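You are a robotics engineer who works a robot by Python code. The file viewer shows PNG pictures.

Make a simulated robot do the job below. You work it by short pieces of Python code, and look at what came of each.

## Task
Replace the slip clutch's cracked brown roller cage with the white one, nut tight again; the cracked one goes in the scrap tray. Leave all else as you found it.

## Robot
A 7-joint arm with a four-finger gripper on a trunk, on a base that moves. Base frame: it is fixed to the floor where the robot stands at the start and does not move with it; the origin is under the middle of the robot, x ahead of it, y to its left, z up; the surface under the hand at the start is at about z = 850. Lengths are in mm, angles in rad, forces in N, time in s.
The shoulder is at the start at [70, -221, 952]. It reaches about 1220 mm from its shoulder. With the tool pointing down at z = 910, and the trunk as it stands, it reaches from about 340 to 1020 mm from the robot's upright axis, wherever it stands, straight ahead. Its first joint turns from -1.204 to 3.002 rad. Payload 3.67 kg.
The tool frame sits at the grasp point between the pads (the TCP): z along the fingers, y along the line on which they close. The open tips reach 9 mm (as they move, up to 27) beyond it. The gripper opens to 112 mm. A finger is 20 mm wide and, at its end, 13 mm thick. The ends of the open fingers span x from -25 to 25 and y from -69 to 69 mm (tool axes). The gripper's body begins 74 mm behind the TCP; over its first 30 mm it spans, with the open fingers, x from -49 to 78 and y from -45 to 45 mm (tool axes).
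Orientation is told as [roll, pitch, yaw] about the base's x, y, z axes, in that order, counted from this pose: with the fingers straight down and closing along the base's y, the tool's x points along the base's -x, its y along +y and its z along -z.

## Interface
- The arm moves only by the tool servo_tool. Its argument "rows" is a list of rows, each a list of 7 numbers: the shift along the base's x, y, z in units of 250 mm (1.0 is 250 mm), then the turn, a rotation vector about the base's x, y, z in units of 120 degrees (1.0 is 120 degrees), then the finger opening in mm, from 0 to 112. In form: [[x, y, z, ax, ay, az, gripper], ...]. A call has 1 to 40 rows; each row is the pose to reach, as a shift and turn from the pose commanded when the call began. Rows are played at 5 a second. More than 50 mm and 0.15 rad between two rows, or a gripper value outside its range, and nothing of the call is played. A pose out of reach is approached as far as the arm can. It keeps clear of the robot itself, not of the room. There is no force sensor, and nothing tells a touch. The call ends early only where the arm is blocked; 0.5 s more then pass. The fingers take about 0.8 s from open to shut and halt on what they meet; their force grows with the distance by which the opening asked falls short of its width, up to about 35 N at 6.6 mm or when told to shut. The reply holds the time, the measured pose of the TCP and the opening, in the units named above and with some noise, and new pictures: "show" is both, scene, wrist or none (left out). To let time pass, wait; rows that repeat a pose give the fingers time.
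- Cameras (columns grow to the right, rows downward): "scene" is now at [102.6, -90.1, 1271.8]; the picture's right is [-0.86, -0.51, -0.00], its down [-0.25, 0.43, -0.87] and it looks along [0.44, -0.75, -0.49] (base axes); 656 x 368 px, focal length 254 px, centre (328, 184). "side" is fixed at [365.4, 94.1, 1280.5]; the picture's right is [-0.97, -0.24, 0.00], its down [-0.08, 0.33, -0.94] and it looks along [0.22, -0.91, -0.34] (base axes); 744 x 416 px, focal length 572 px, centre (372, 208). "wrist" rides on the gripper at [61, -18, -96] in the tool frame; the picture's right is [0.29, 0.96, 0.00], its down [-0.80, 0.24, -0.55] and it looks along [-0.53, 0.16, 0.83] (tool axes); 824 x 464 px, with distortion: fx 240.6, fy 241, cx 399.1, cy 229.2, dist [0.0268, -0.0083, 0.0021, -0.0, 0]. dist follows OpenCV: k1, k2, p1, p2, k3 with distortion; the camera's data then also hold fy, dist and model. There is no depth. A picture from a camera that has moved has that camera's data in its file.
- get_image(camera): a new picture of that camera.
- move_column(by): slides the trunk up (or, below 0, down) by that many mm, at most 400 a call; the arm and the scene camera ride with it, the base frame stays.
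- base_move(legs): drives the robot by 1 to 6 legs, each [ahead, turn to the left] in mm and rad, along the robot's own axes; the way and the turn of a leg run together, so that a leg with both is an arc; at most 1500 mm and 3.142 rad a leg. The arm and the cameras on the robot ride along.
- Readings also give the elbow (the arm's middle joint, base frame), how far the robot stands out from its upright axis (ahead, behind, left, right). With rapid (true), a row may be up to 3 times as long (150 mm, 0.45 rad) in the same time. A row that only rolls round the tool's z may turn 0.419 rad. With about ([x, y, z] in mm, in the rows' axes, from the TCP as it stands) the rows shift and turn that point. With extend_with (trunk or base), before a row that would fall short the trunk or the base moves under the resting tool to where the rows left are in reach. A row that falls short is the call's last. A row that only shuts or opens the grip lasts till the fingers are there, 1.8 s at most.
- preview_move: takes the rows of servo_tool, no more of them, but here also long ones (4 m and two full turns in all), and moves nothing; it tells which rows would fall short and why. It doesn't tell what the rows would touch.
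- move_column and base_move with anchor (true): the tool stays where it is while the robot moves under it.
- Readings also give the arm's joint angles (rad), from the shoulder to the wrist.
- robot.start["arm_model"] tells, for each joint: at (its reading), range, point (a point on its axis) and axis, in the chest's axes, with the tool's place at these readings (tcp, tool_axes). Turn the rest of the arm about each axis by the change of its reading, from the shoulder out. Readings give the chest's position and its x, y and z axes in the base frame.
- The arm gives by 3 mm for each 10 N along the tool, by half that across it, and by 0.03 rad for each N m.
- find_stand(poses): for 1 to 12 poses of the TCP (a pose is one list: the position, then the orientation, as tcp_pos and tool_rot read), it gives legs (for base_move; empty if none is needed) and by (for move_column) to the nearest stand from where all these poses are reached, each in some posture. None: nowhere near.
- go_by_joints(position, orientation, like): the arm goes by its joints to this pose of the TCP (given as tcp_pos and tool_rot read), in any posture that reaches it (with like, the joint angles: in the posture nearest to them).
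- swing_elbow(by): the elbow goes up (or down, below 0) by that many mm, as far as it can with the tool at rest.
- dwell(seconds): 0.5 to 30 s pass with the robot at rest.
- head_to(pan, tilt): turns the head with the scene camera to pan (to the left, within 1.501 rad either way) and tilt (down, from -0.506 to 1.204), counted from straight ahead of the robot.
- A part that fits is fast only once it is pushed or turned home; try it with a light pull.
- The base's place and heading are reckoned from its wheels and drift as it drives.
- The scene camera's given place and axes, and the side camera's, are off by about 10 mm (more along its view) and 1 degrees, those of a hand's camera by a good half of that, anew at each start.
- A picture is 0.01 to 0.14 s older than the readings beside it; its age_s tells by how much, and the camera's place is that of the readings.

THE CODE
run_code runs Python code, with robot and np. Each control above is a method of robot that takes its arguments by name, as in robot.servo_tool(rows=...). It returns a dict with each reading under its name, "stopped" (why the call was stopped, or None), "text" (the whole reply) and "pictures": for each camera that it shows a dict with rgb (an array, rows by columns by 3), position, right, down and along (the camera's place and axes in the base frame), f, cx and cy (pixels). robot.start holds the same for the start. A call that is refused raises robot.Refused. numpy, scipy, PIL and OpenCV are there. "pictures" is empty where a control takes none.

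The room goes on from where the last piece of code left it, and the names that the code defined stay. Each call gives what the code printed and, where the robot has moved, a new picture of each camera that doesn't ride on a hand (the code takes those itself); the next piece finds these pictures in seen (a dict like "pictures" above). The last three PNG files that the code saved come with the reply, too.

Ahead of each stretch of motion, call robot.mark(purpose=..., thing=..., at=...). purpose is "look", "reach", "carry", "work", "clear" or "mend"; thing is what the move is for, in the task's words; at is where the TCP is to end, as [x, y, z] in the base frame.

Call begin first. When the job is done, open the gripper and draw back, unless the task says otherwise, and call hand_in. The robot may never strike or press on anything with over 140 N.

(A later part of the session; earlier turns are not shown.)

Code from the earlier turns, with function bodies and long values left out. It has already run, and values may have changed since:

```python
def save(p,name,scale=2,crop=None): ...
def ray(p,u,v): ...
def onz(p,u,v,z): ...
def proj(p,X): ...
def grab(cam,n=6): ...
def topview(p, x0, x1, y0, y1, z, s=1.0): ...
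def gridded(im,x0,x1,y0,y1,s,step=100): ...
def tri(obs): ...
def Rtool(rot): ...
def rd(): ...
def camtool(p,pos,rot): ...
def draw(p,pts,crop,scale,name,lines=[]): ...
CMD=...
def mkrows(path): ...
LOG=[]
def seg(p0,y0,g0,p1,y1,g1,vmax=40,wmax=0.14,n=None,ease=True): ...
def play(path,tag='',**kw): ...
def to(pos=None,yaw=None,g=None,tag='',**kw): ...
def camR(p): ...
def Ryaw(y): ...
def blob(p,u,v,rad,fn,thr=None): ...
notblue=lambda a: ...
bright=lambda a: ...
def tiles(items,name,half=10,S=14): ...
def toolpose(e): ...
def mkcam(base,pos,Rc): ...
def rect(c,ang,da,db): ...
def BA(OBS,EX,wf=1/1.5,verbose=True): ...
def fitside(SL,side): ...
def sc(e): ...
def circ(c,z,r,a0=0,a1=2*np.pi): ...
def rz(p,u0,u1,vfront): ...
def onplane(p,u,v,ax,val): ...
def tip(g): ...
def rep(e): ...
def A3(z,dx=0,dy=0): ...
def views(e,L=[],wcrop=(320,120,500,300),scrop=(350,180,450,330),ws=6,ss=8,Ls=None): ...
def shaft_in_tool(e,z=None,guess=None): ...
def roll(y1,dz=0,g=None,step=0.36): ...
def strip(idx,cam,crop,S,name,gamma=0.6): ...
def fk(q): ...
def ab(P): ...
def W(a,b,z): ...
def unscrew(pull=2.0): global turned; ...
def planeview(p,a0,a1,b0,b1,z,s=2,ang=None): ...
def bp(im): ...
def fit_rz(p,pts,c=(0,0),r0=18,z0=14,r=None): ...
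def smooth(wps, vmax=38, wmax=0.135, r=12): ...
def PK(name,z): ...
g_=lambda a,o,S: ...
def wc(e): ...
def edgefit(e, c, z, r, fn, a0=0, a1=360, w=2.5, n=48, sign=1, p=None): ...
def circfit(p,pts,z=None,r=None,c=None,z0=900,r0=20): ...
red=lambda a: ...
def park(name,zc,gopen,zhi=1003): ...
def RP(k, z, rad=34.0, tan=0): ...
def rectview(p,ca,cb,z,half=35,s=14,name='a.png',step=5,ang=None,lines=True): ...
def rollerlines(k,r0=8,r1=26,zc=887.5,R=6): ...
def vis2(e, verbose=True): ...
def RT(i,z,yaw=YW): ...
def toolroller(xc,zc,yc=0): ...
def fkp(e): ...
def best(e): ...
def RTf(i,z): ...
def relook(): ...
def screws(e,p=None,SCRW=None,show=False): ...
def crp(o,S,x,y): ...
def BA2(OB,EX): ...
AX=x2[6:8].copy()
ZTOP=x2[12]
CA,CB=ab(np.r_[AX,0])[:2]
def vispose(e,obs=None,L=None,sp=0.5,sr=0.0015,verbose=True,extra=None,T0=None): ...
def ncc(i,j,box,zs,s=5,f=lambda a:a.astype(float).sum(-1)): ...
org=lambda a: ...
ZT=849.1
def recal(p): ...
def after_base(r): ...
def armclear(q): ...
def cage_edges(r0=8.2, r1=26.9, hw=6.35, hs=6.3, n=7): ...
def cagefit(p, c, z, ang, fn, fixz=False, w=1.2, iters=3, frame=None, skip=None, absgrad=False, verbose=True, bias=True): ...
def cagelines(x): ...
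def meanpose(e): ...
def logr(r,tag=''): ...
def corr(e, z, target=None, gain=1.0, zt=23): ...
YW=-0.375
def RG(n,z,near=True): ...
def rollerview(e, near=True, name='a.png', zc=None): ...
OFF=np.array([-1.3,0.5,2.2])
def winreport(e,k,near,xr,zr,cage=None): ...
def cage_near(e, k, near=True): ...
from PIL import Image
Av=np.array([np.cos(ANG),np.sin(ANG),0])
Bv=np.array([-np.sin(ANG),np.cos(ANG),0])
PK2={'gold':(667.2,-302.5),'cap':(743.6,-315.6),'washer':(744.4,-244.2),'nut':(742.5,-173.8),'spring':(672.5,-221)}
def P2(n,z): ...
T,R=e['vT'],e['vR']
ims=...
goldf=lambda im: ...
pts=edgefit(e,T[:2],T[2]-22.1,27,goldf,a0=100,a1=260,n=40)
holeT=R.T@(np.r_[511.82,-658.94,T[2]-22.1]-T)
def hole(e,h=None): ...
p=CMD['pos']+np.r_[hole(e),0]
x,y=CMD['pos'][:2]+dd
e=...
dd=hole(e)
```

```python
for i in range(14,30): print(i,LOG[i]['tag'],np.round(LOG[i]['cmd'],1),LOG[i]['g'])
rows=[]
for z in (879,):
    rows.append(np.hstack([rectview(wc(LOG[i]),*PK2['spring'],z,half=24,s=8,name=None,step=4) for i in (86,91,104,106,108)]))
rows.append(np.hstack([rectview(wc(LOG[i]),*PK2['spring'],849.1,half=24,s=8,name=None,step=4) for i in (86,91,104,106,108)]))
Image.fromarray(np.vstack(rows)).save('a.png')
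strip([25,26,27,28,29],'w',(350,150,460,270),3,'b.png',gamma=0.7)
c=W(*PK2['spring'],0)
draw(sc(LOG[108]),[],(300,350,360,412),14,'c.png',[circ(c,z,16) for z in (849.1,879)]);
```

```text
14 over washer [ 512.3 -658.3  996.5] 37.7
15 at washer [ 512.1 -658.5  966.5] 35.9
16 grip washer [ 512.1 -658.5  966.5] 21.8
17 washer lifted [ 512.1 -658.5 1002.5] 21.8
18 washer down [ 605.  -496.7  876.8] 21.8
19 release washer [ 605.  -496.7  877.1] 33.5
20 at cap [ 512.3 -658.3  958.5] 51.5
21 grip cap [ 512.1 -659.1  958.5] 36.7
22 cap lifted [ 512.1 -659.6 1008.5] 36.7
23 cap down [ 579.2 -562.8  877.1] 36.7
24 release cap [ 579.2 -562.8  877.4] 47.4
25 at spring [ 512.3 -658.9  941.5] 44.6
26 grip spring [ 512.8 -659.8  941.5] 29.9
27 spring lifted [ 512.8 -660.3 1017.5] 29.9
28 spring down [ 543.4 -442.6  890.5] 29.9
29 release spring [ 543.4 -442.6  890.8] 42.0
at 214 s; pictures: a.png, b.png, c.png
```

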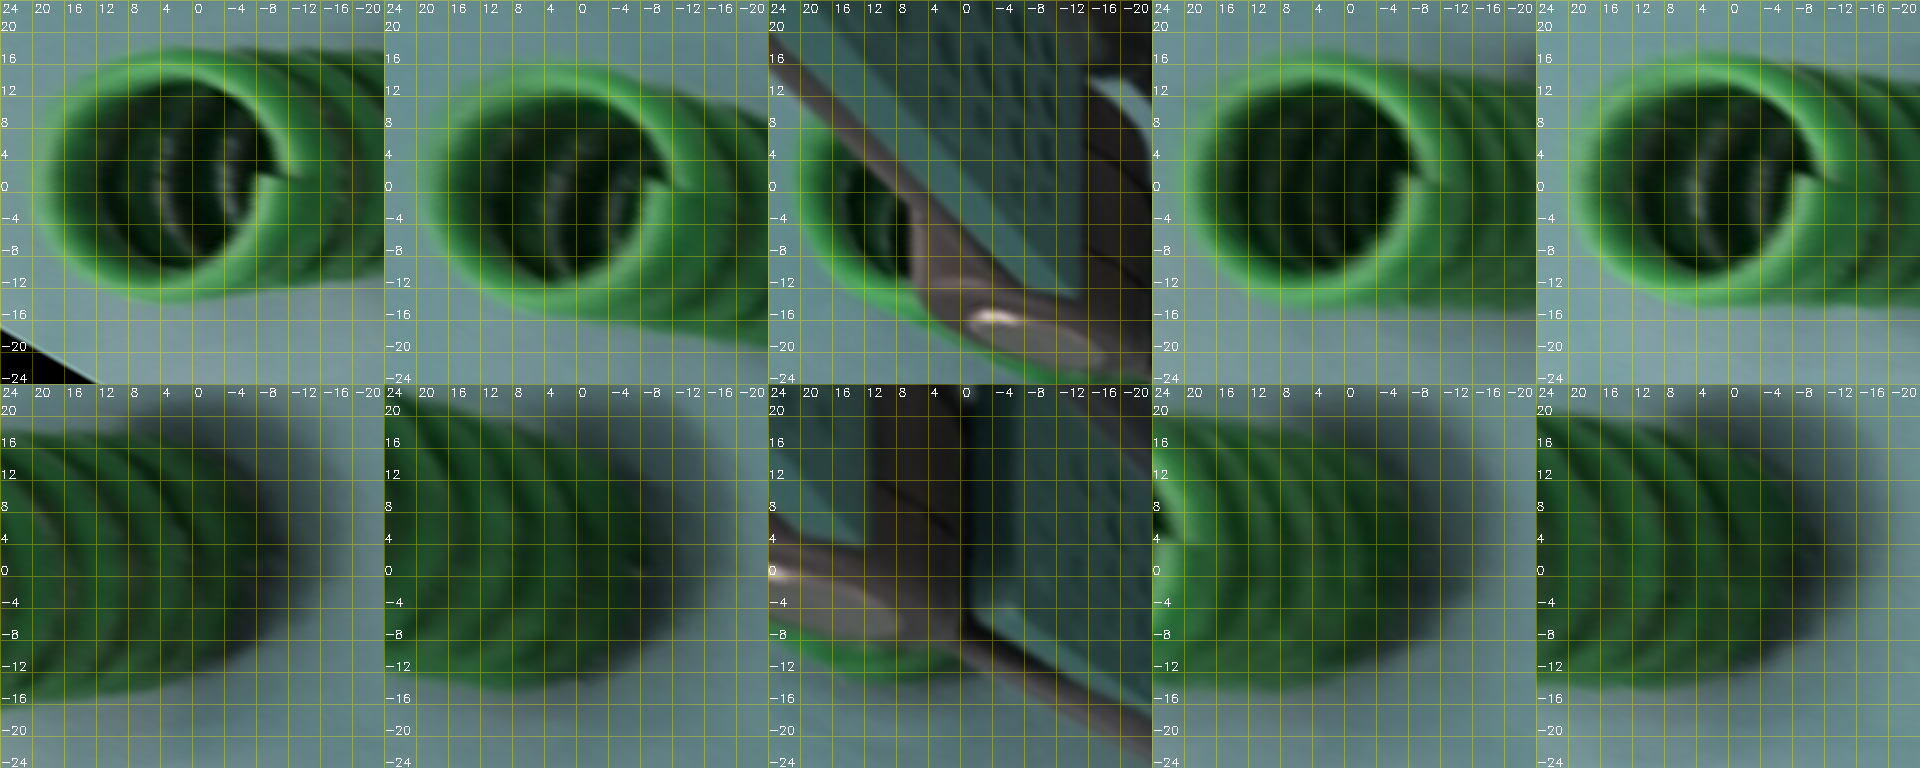

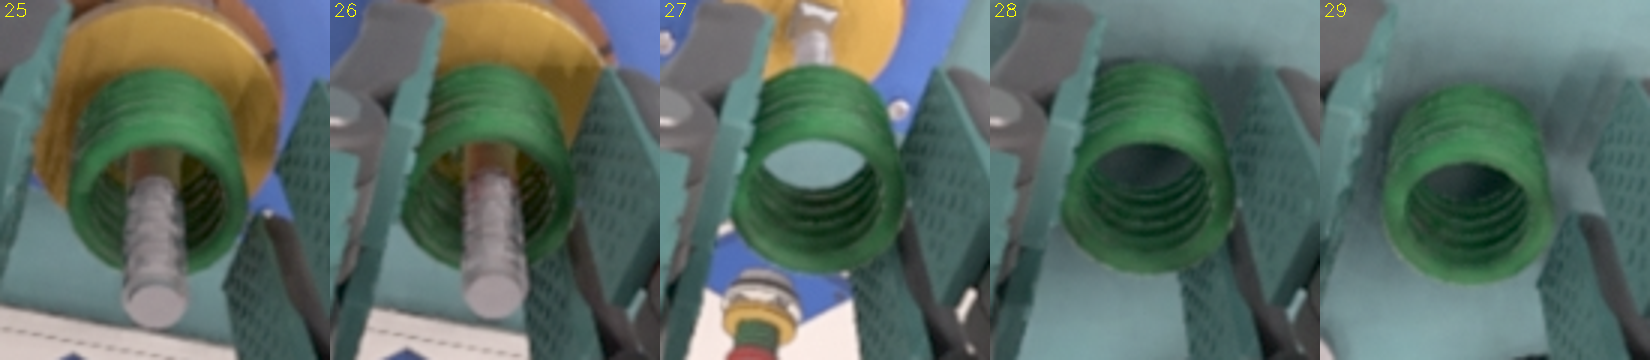

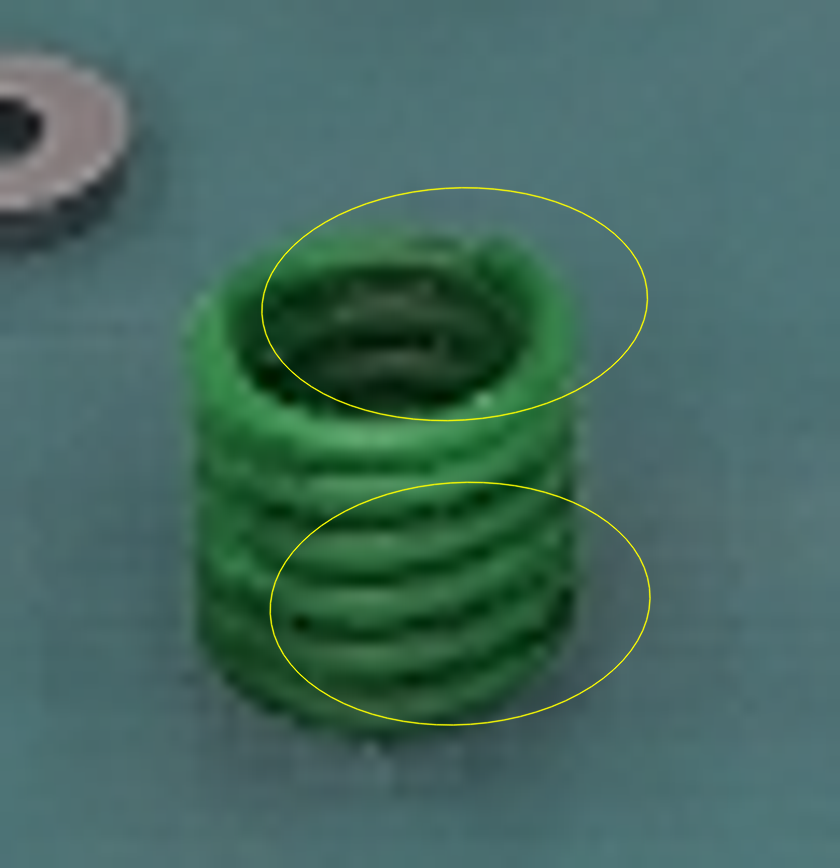

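```python
PK2['spring']=(674.6,-216.8)
p=CMD['pos'].copy()
robot.mark(purpose='clear',thing='gold pressure plate',at=list(W(CA-44,CB+4,955)))
e=play([(p+[0,0,.5],YW,52),(p+[0,0,.8],YW,58),(p+[0,0,2],YW,66),(p+[0,0,10],YW,66),(W(CA-16,CB,946)-OFF,YW,62),(W(CA-44,CB+4,955)-OFF,YW,56)],'gold released')
robot.mark(purpose='reach',thing='spring',at=list(P2('spring',891)+OFF))
path=smooth([(W(CA-50,CB+50,957)-OFF,YW,52),(W(CA-45,CB+190,935)-OFF,YW,47),(P2('spring',915),YW,46,26),(P2('spring',891),YW,46,13)])
e=play(path,'at spring')
vispose(e,sp=0.8)
p=dict(wc(e)); p['rgb']=np.clip((p['rgb']/255.)**0.7*255,0,255).astype(np.uint8)
Image.fromarray(np.hstack([rectview(p,*ab(e['vT'])[:2],z,half=24,s=16,name=None,step=4) for z in (877.5,850.5)])).save('a.png')
strip([25,110],'w',(350,150,460,270),6,'b.png',gamma=0.7)
```

```text
109 gold released t 215.4 stop None cmd [ 475.  -639.6  952.8] -0.375 pos [ 473.8 -638.9  953.6] [ 0.006 -0.002 -0.372] g 55.7 q [ 2.749  0.415 -0.298  2.295 -0.635 -0.41   0.124]
   mean [ 473.49 -639.11  953.76] ab [-44.23   3.93 953.76] dev [-0.24  0.02 -1.24] elbow [ 454. -433. 1601.] right 526.0
110 at spring t 217.5 stop None cmd [ 551.5 -447.   888.8] -0.375 pos [ 552.2 -445.2  891.6] [ 0.007  0.    -0.367] g 46.4 q [ 2.522  0.056  0.033  2.395 -0.428 -0.141  0.387]
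   mean [ 550.82 -445.72  891.63] ab [-42.24 212.2  891.63] dev [0.64 0.81 0.63] elbow [ 577. -244. 1586.] right 309.0
   vis [0] [ 550.59 -445.86  891.79] ab [-42.41 211.98 891.79] dev [0.41 0.67 0.79] rot [ 0.0066 -0.0022  0.0066] cost 0.1
at 217 s; pictures: scene, side, a.png, b.png
```

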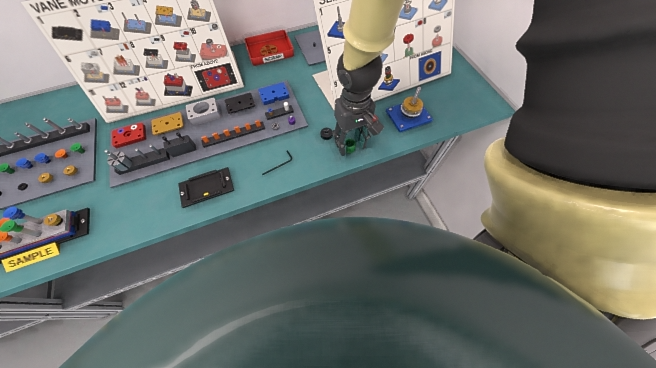

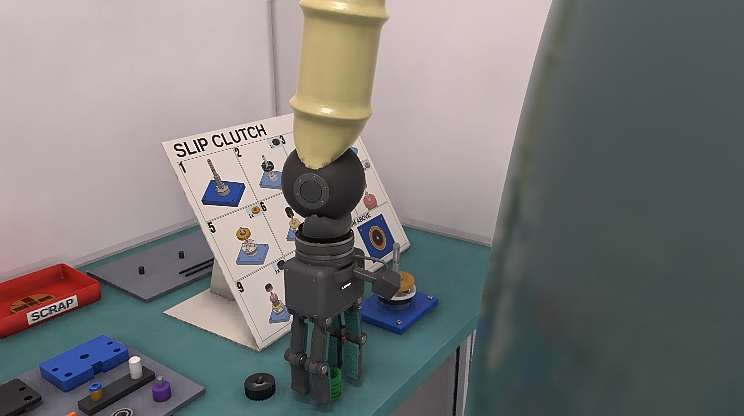

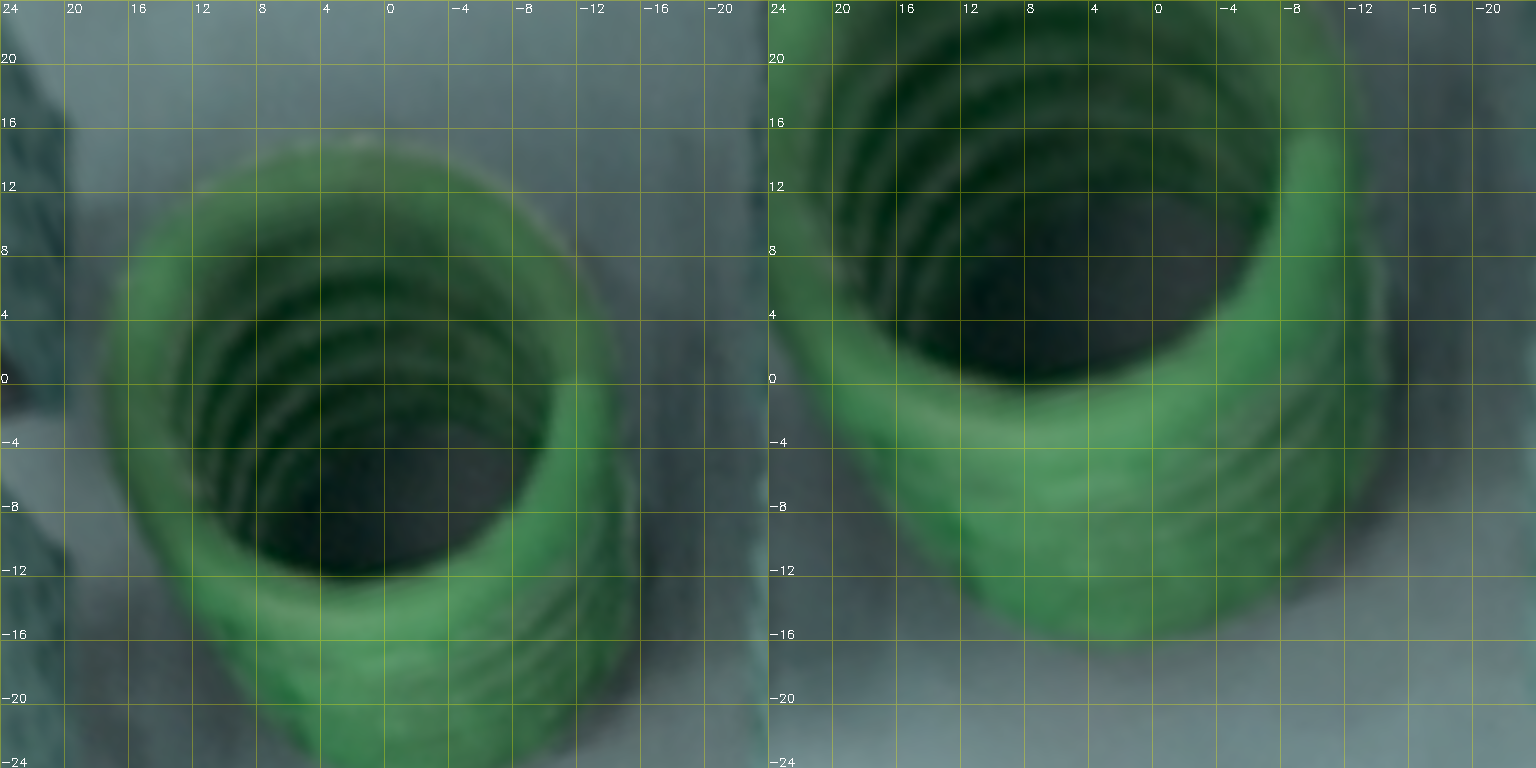

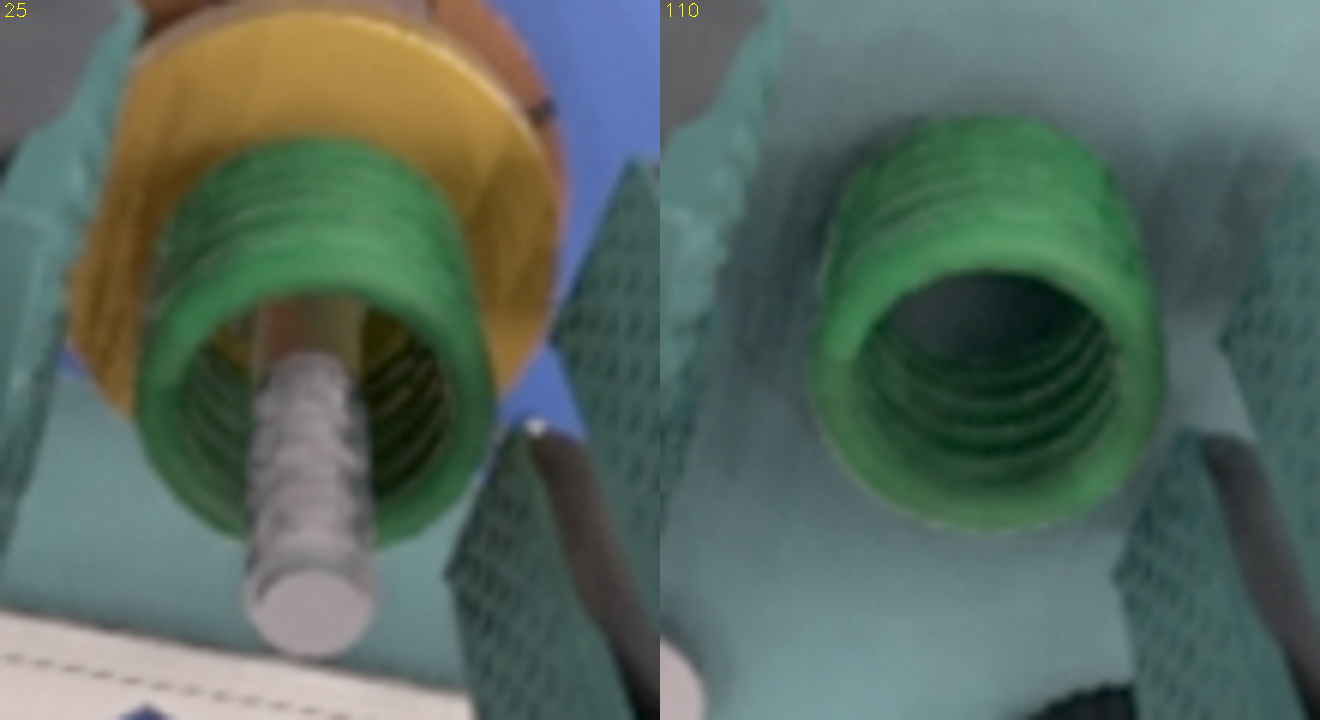

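```python
p=CMD['pos']-0.4*Av+1.2*Bv
e=play([(p,YW,40),(p,YW,34),(p,YW,25),(p,YW,25)],'grip spring')
vispose(e,sp=0.8); zS=e['vT'][2]-ZT; print('spring bottom below TCP',zS)
assert 28<e['g']<32.5
robot.mark(purpose='carry',thing='spring onto the shaft',at=[AX[0],AX[1],944.5])
path=smooth([(p+[0,0,14],YW,25,14),(W(CA-38,CB+185,955)-OFF,YW,25),(W(CA-14,CB+62,1012)-OFF,YW,25),(A3(1013,1.2,8),YW,25,30),(A3(1006,1.2,0.3),YW,25,8)])
e=play(path,'spring over shaft')
vispose(e,sp=0.8)
T,R=e['vT'],e['vR']
p=dict(wc(e)); p['rgb']=np.clip((p['rgb']/255.)**0.7*255,0,255).astype(np.uint8)
Image.fromarray(np.hstack([rectview(p,CA,CB,T[2]-zS+z,half=24,s=16,name=None,step=4) for z in (28.4,1.4)])).save('a.png')
strip([27,111,112],'w',(350,150,460,270),5,'b.png',gamma=0.7)
draw(sc(e),[],(350,200,450,330),7,'c.png',[circ(AX,T[2]-zS+z,16) for z in (0,30)]);
```

```text
111 grip spring t 218.7 stop None cmd [ 551.5 -445.8  888.8] -0.375 pos [ 552.1 -444.3  891.1] [ 0.007  0.    -0.367] g 30.0 q [ 2.52   0.054  0.035  2.395 -0.426 -0.14   0.389]
   mean [ 550.86 -444.56  890.72] ab [-42.63 213.28 890.72] dev [ 0.61  0.7  -0.28] elbow [ 578. -245. 1584.] right 309.0
   vis [0] [ 550.61 -444.88  891.11] ab [-42.74 212.9  891.11] dev [0.37 0.38 0.11] rot [ 0.0071 -0.0022  0.0064] cost 0.3
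spring bottom below TCP 42.01026280382894
112 spring over shaft t 221.1 stop None cmd [ 515.8 -659.  1003.8] -0.375 pos [ 516.2 -658.5 1005.8] [ 0.007  0.    -0.367] g 30.0 q [ 2.803  0.438 -0.232  2.192 -0.592 -0.583  0.099]
   mean [ 514.72 -658.39 1005.71] ab [   1.18    0.9  1005.71] dev [ 0.22  0.11 -0.29] elbow [ 432. -442. 1611.] right 532.0
   vis [0, 3] [ 514.4  -658.83 1005.73] ab [   1.04    0.37 1005.73] dev [-0.09 -0.33 -0.27] rot [ 0.0077 -0.0019  0.007 ] cost 0.3
at 221 s; pictures: scene, side, a.png, b.png, c.png
```

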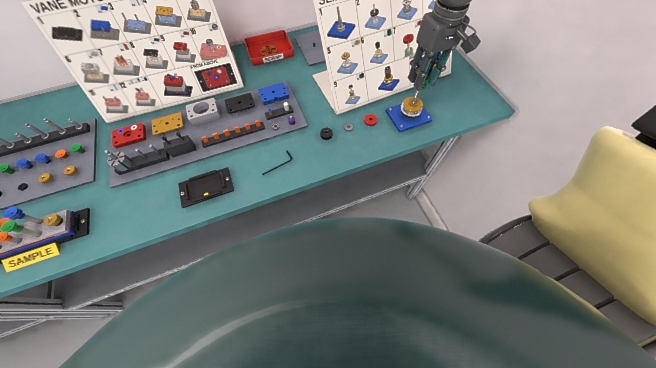

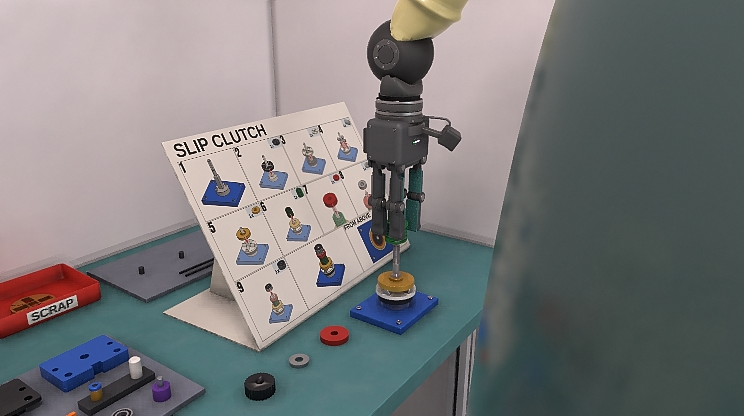

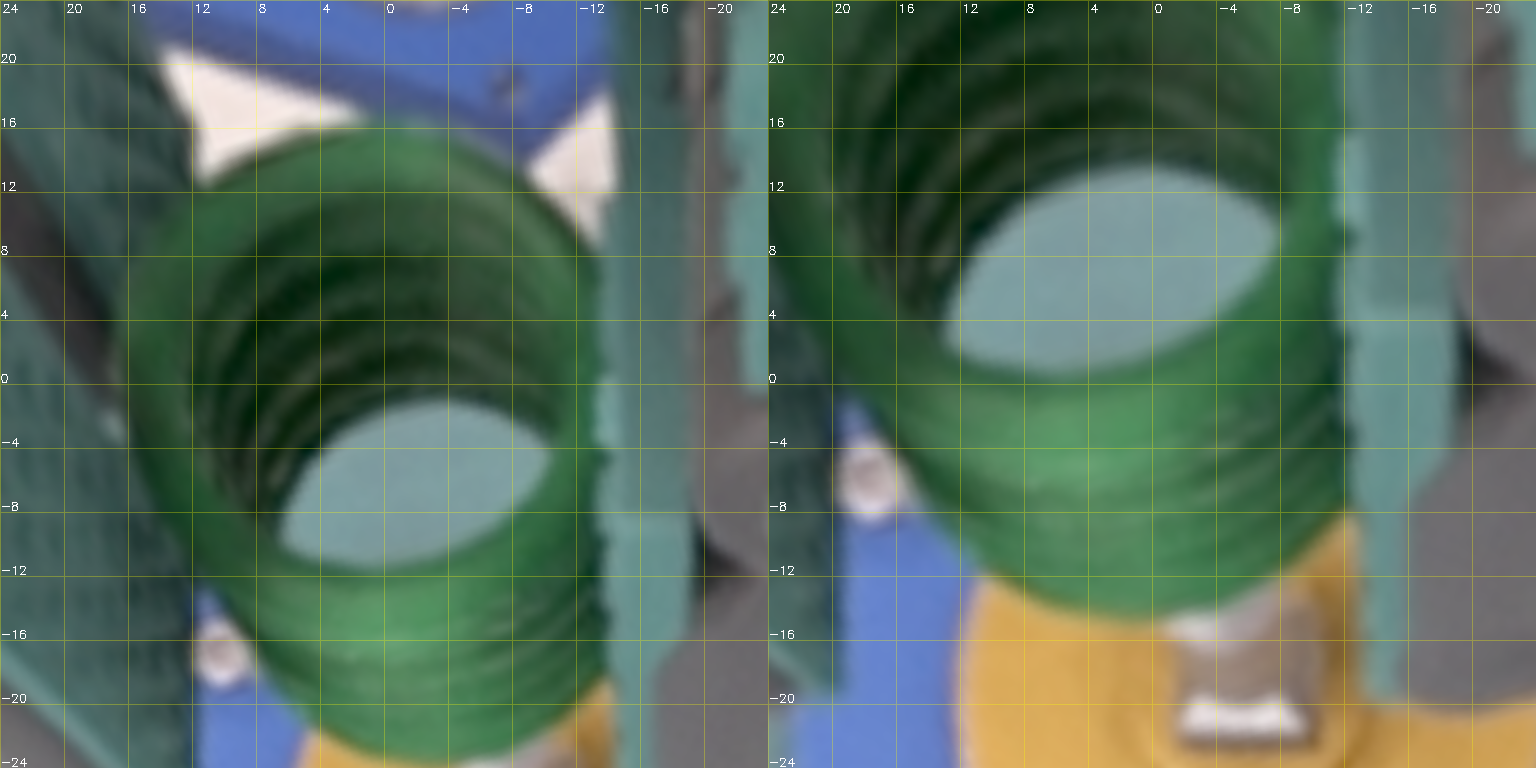

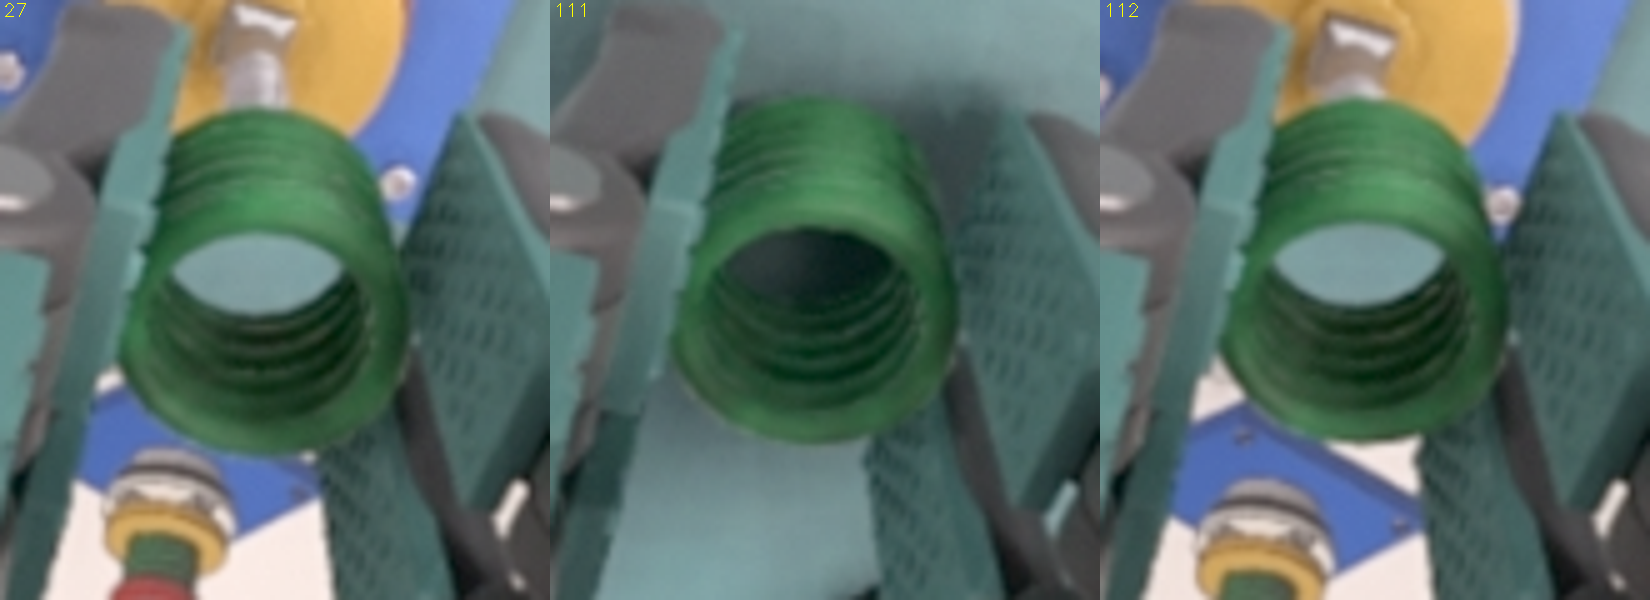

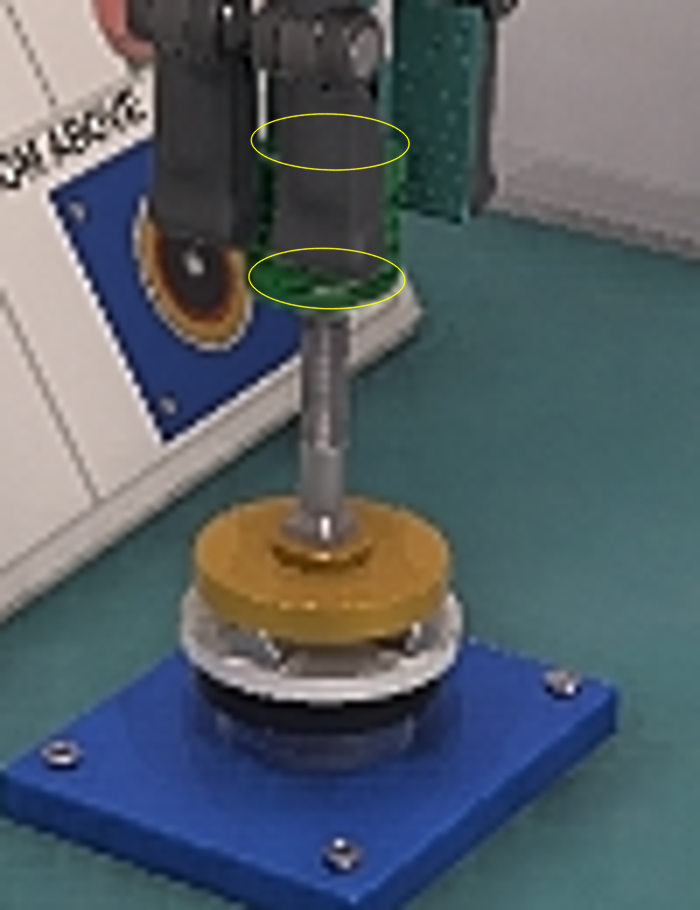

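```python
e=play([([515.2,-659.4,998],YW,25),([514.8,-659.6,984],YW,25),([514.3,-659.8,968],YW,25),([514.0,-659.9,956],YW,25),([514.0,-659.9,949],YW,25)],'spring above boss')
vispose(e,sp=0.8); dd=hole(e,np.array([0,0,42.]))
T,R=e['vT'],e['vR']
p=dict(wc(e)); p['rgb']=np.clip((p['rgb']/255.)**0.7*255,0,255).astype(np.uint8)
Image.fromarray(np.hstack([rectview(p,CA,CB,T[2]-zS+z,half=24,s=16,name=None,step=4) for z in (28.4,1.4)])).save('a.png')
draw(sc(e),[],(360,240,440,320),10,'c.png',[]);
```

```text
113 spring above boss t 222.5 stop None cmd [ 514.  -659.9  949. ] -0.375 pos [ 514.  -659.1  952. ] [ 0.007  0.    -0.367] g 30.0 q [ 2.693  0.433 -0.241  2.197 -0.614 -0.464  0.113]
   mean [ 513.47 -658.82  951.45] ab [  0.17   0.04 951.45] dev [0.77 0.58 0.25] elbow [ 475. -440. 1587.] right 530.0
   vis [0, 3] [ 512.36 -659.5   951.54] ab [ -0.62  -0.99 951.54] dev [-0.34 -0.1   0.34] rot [ 0.0075 -0.0024  0.0069] cost 1.6
   hole - axis xy [-0.83 -0.38] z 909.54
at 223 s; pictures: scene, side, a.png, c.png
```

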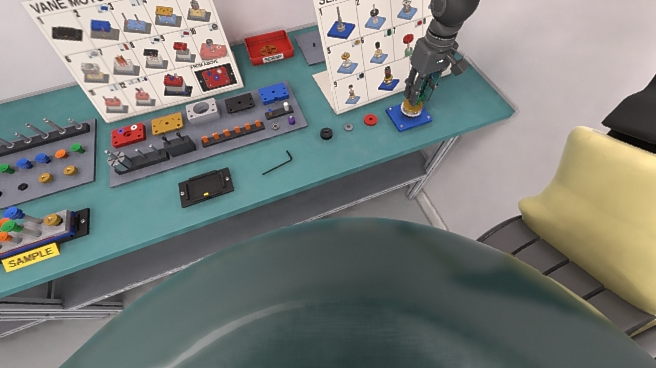

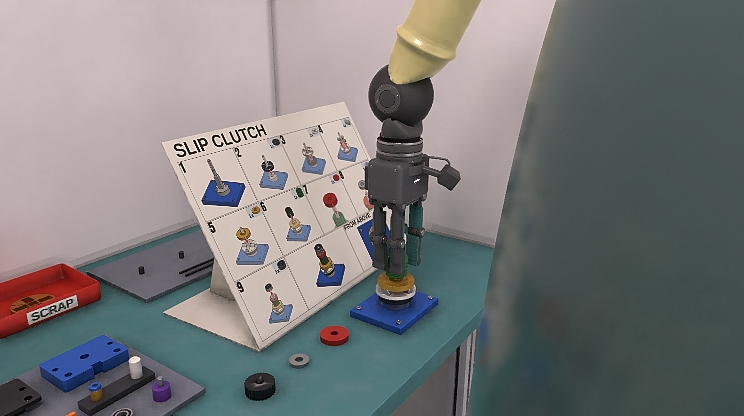

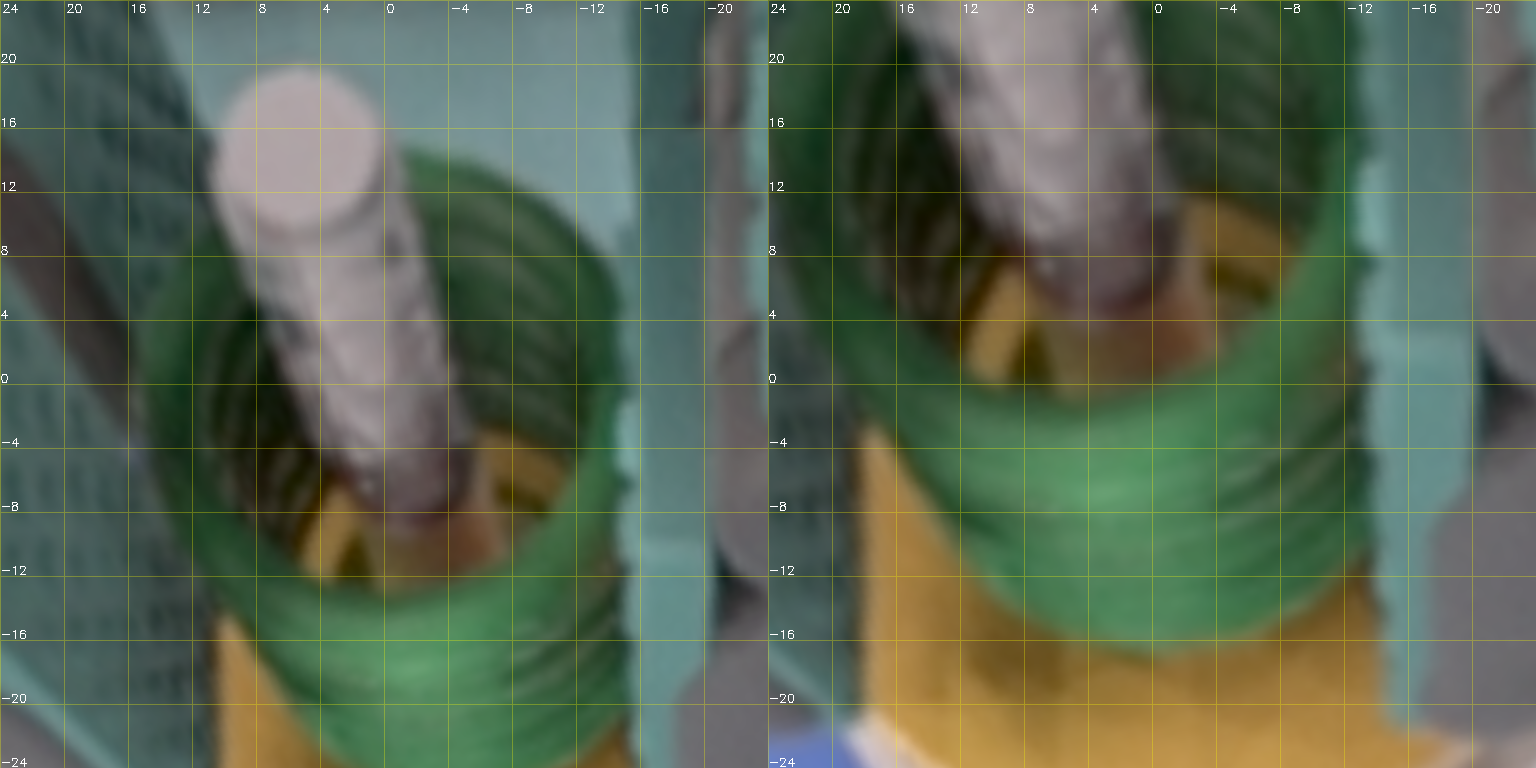

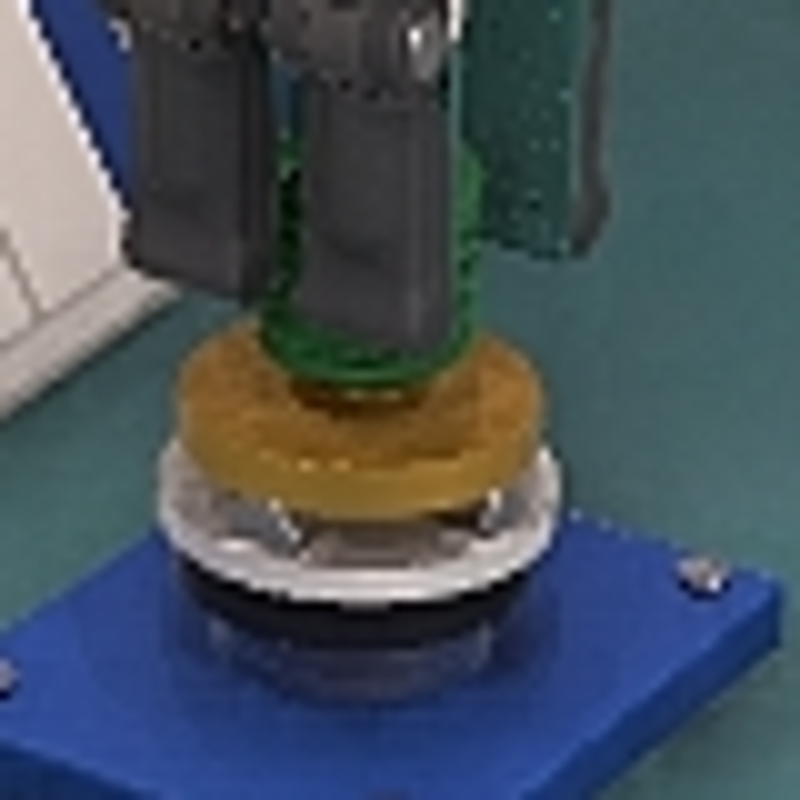

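```python
x,y=CMD['pos'][:2]+dd
e=play([([x,y,948],YW,25),([x,y,945.5],YW,25),([x,y,942.5],YW,25),([x,y,940.4],YW,25)],'spring seated')
vispose(e,sp=0.8); dd=hole(e,np.array([0,0,42.]))
strip([26,113,114],'w',(350,150,460,280),5,'a.png',gamma=0.7)
strip([26,114],'s',(360,240,440,320),9,'b.png',gamma=0.8)
```

```text
114 spring seated t 223.5 stop None cmd [ 514.8 -659.5  940.4] -0.375 pos [ 513.6 -659.3  945.5] [ 0.006  0.002 -0.369] g 30.0 q [ 2.676  0.429 -0.239  2.197 -0.616 -0.45   0.119]
   mean [ 513.34 -658.87  944.62] ab [  0.07  -0.05 944.62] dev [-0.19  0.14  2.02] elbow [ 483. -437. 1584.] right 528.0
   vis [0, 3] [ 512.9  -659.19  944.81] ab [ -0.22  -0.51 944.81] dev [-0.63 -0.18  2.21] rot [ 0.0072 -0.0002  0.0059] cost 0.3
   hole - axis xy [-0.38 -0.09] z 902.81
at 224 s; pictures: scene, side, a.png, b.png
```

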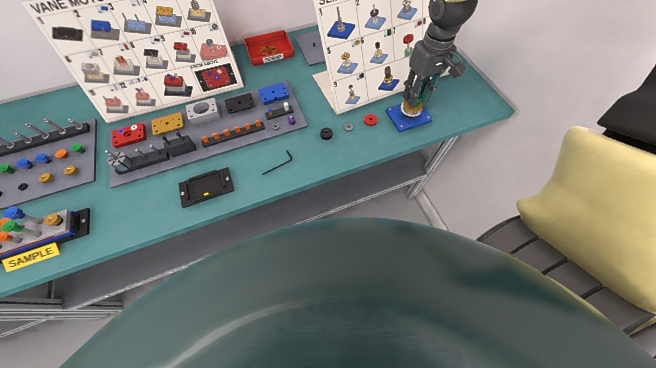

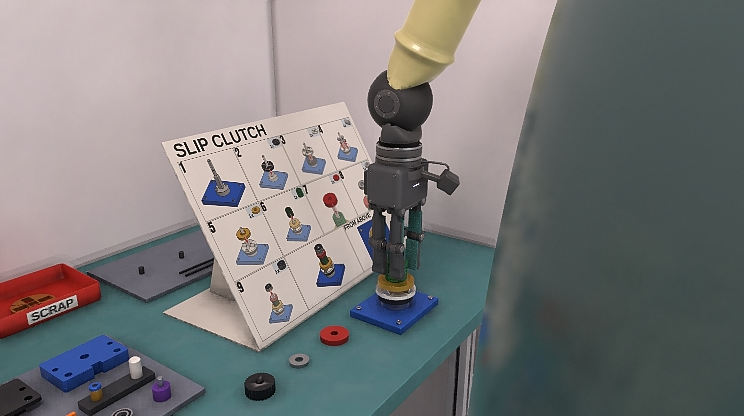

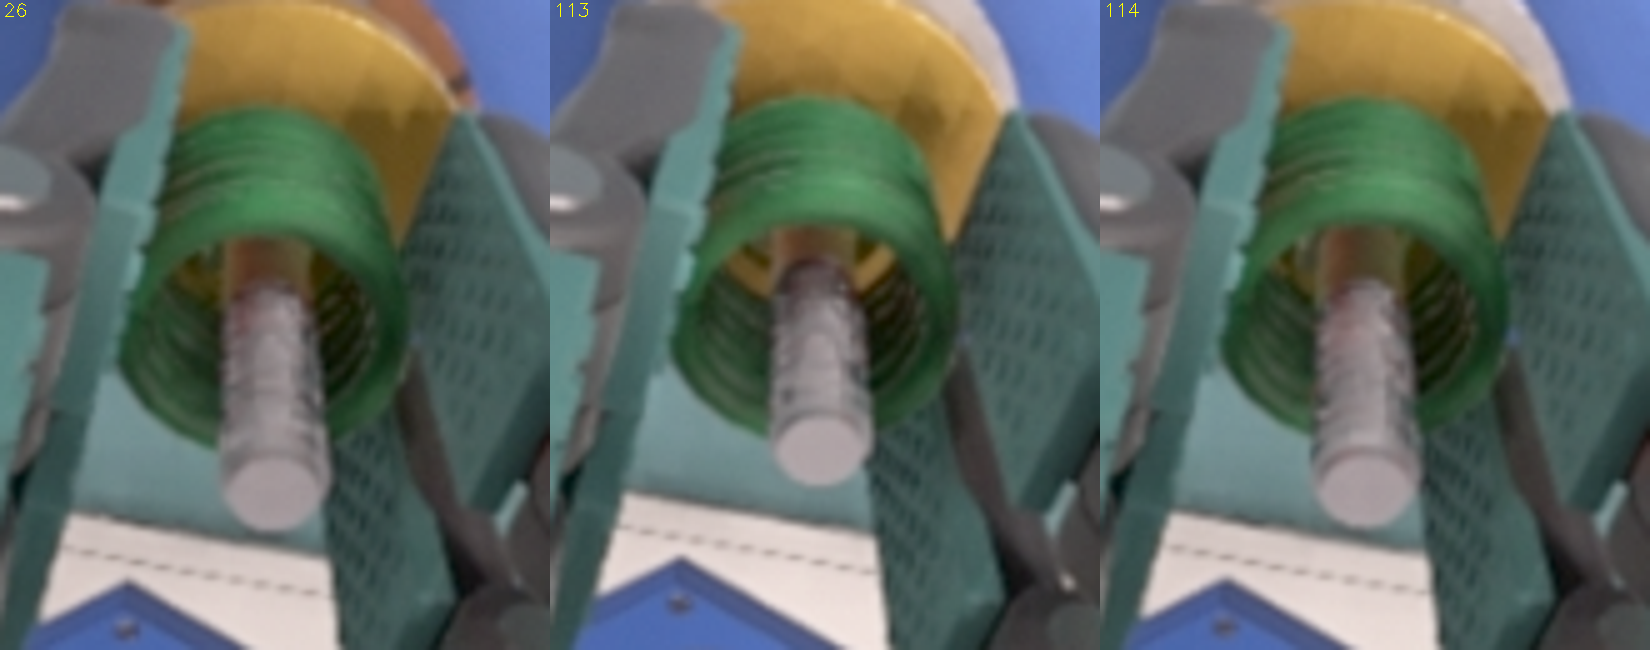

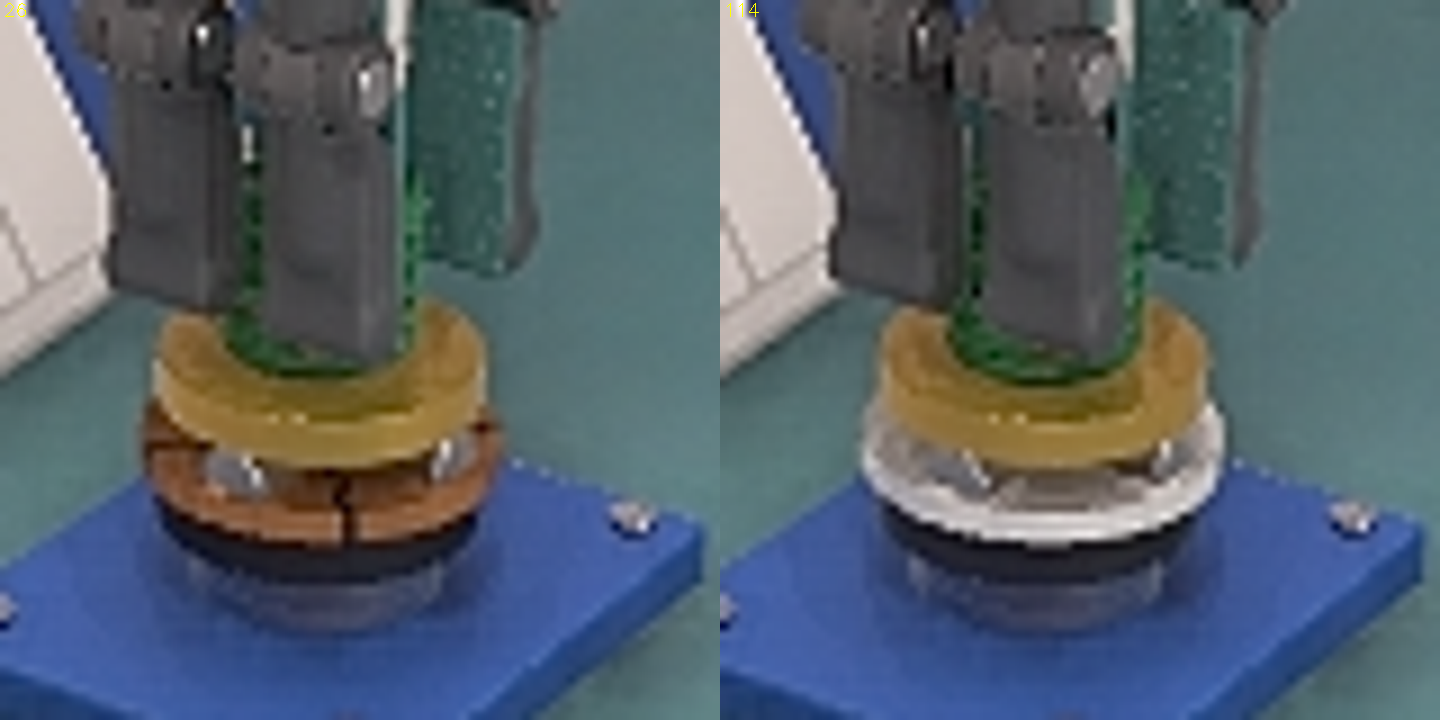

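```python
p=CMD['pos'].copy()
robot.mark(purpose='clear',thing='spring',at=list(W(CA+38,CB+4,978)))
e=play([(p+[0,0,1.5],YW,30),(p+[0,0,2],YW,36),(p+[0,0,3],YW,44),(p+[0,0,13],YW,48),(W(CA+12,CB,970)-OFF,YW,50),(W(CA+38,CB+4,978)-OFF,YW,52)],'spring released')
vispose(e,sp=0.8)
strip([20,25,115],'s',(360,240,440,320),7,'b.png',gamma=0.8)
robot.mark(purpose='reach',thing='red spring cap',at=list(P2('cap',878.6)+OFF))
path=smooth([(W(CA+40,CB+55,972)-OFF,YW,52),(P2('cap',915),YW,52),(P2('cap',893),YW,52,22),(P2('cap',878.8),YW,52,10)])
e=play(path,'at cap')
vispose(e,sp=0.8)
rectview(wc(e),*ab(e['vT'])[:2],857.3,half=24,s=16,name='a.png',step=4);
```

```text
115 spring released t 225.3 stop None cmd [ 551.5 -669.3  975.8] -0.375 pos [ 550.3 -669.9  976.8] [ 0.006  0.002 -0.369] g 51.7 q [ 2.695  0.435 -0.182  2.119 -0.583 -0.56   0.113]
   mean [ 549.88 -669.64  976.59] ab [ 38.03   3.16 976.59] dev [-0.28 -0.79 -1.41] elbow [ 476. -438. 1591.] right 527.0
   vis [0, 1, 3] [ 549.45 -670.13  977.34] ab [ 37.8    2.54 977.34] dev [-0.71 -1.29 -0.66] rot [0.0065 0.0002 0.0045] cost 1.2
116 at cap t 226.8 stop None cmd [ 580.  -564.1  876.6] -0.375 pos [ 580.  -563.3  879.2] [ 0.004  0.    -0.369] g 51.7 q [ 2.47   0.244 -0.07   2.21  -0.548 -0.274  0.291]
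   mean [ 579.06 -563.54  878.9 ] ab [ 26.77 112.61 878.9 ] dev [0.37 0.08 0.1 ] elbow [ 586. -344. 1553.] right 423.0
   vis [0, 1] [ 578.66 -563.25  877.87] ab [ 26.3  112.74 877.87] dev [-0.02  0.37 -0.93] rot [ 0.0051 -0.0021  0.006 ] cost 1.2
at 227 s; pictures: scene, side, b.png, a.png
```

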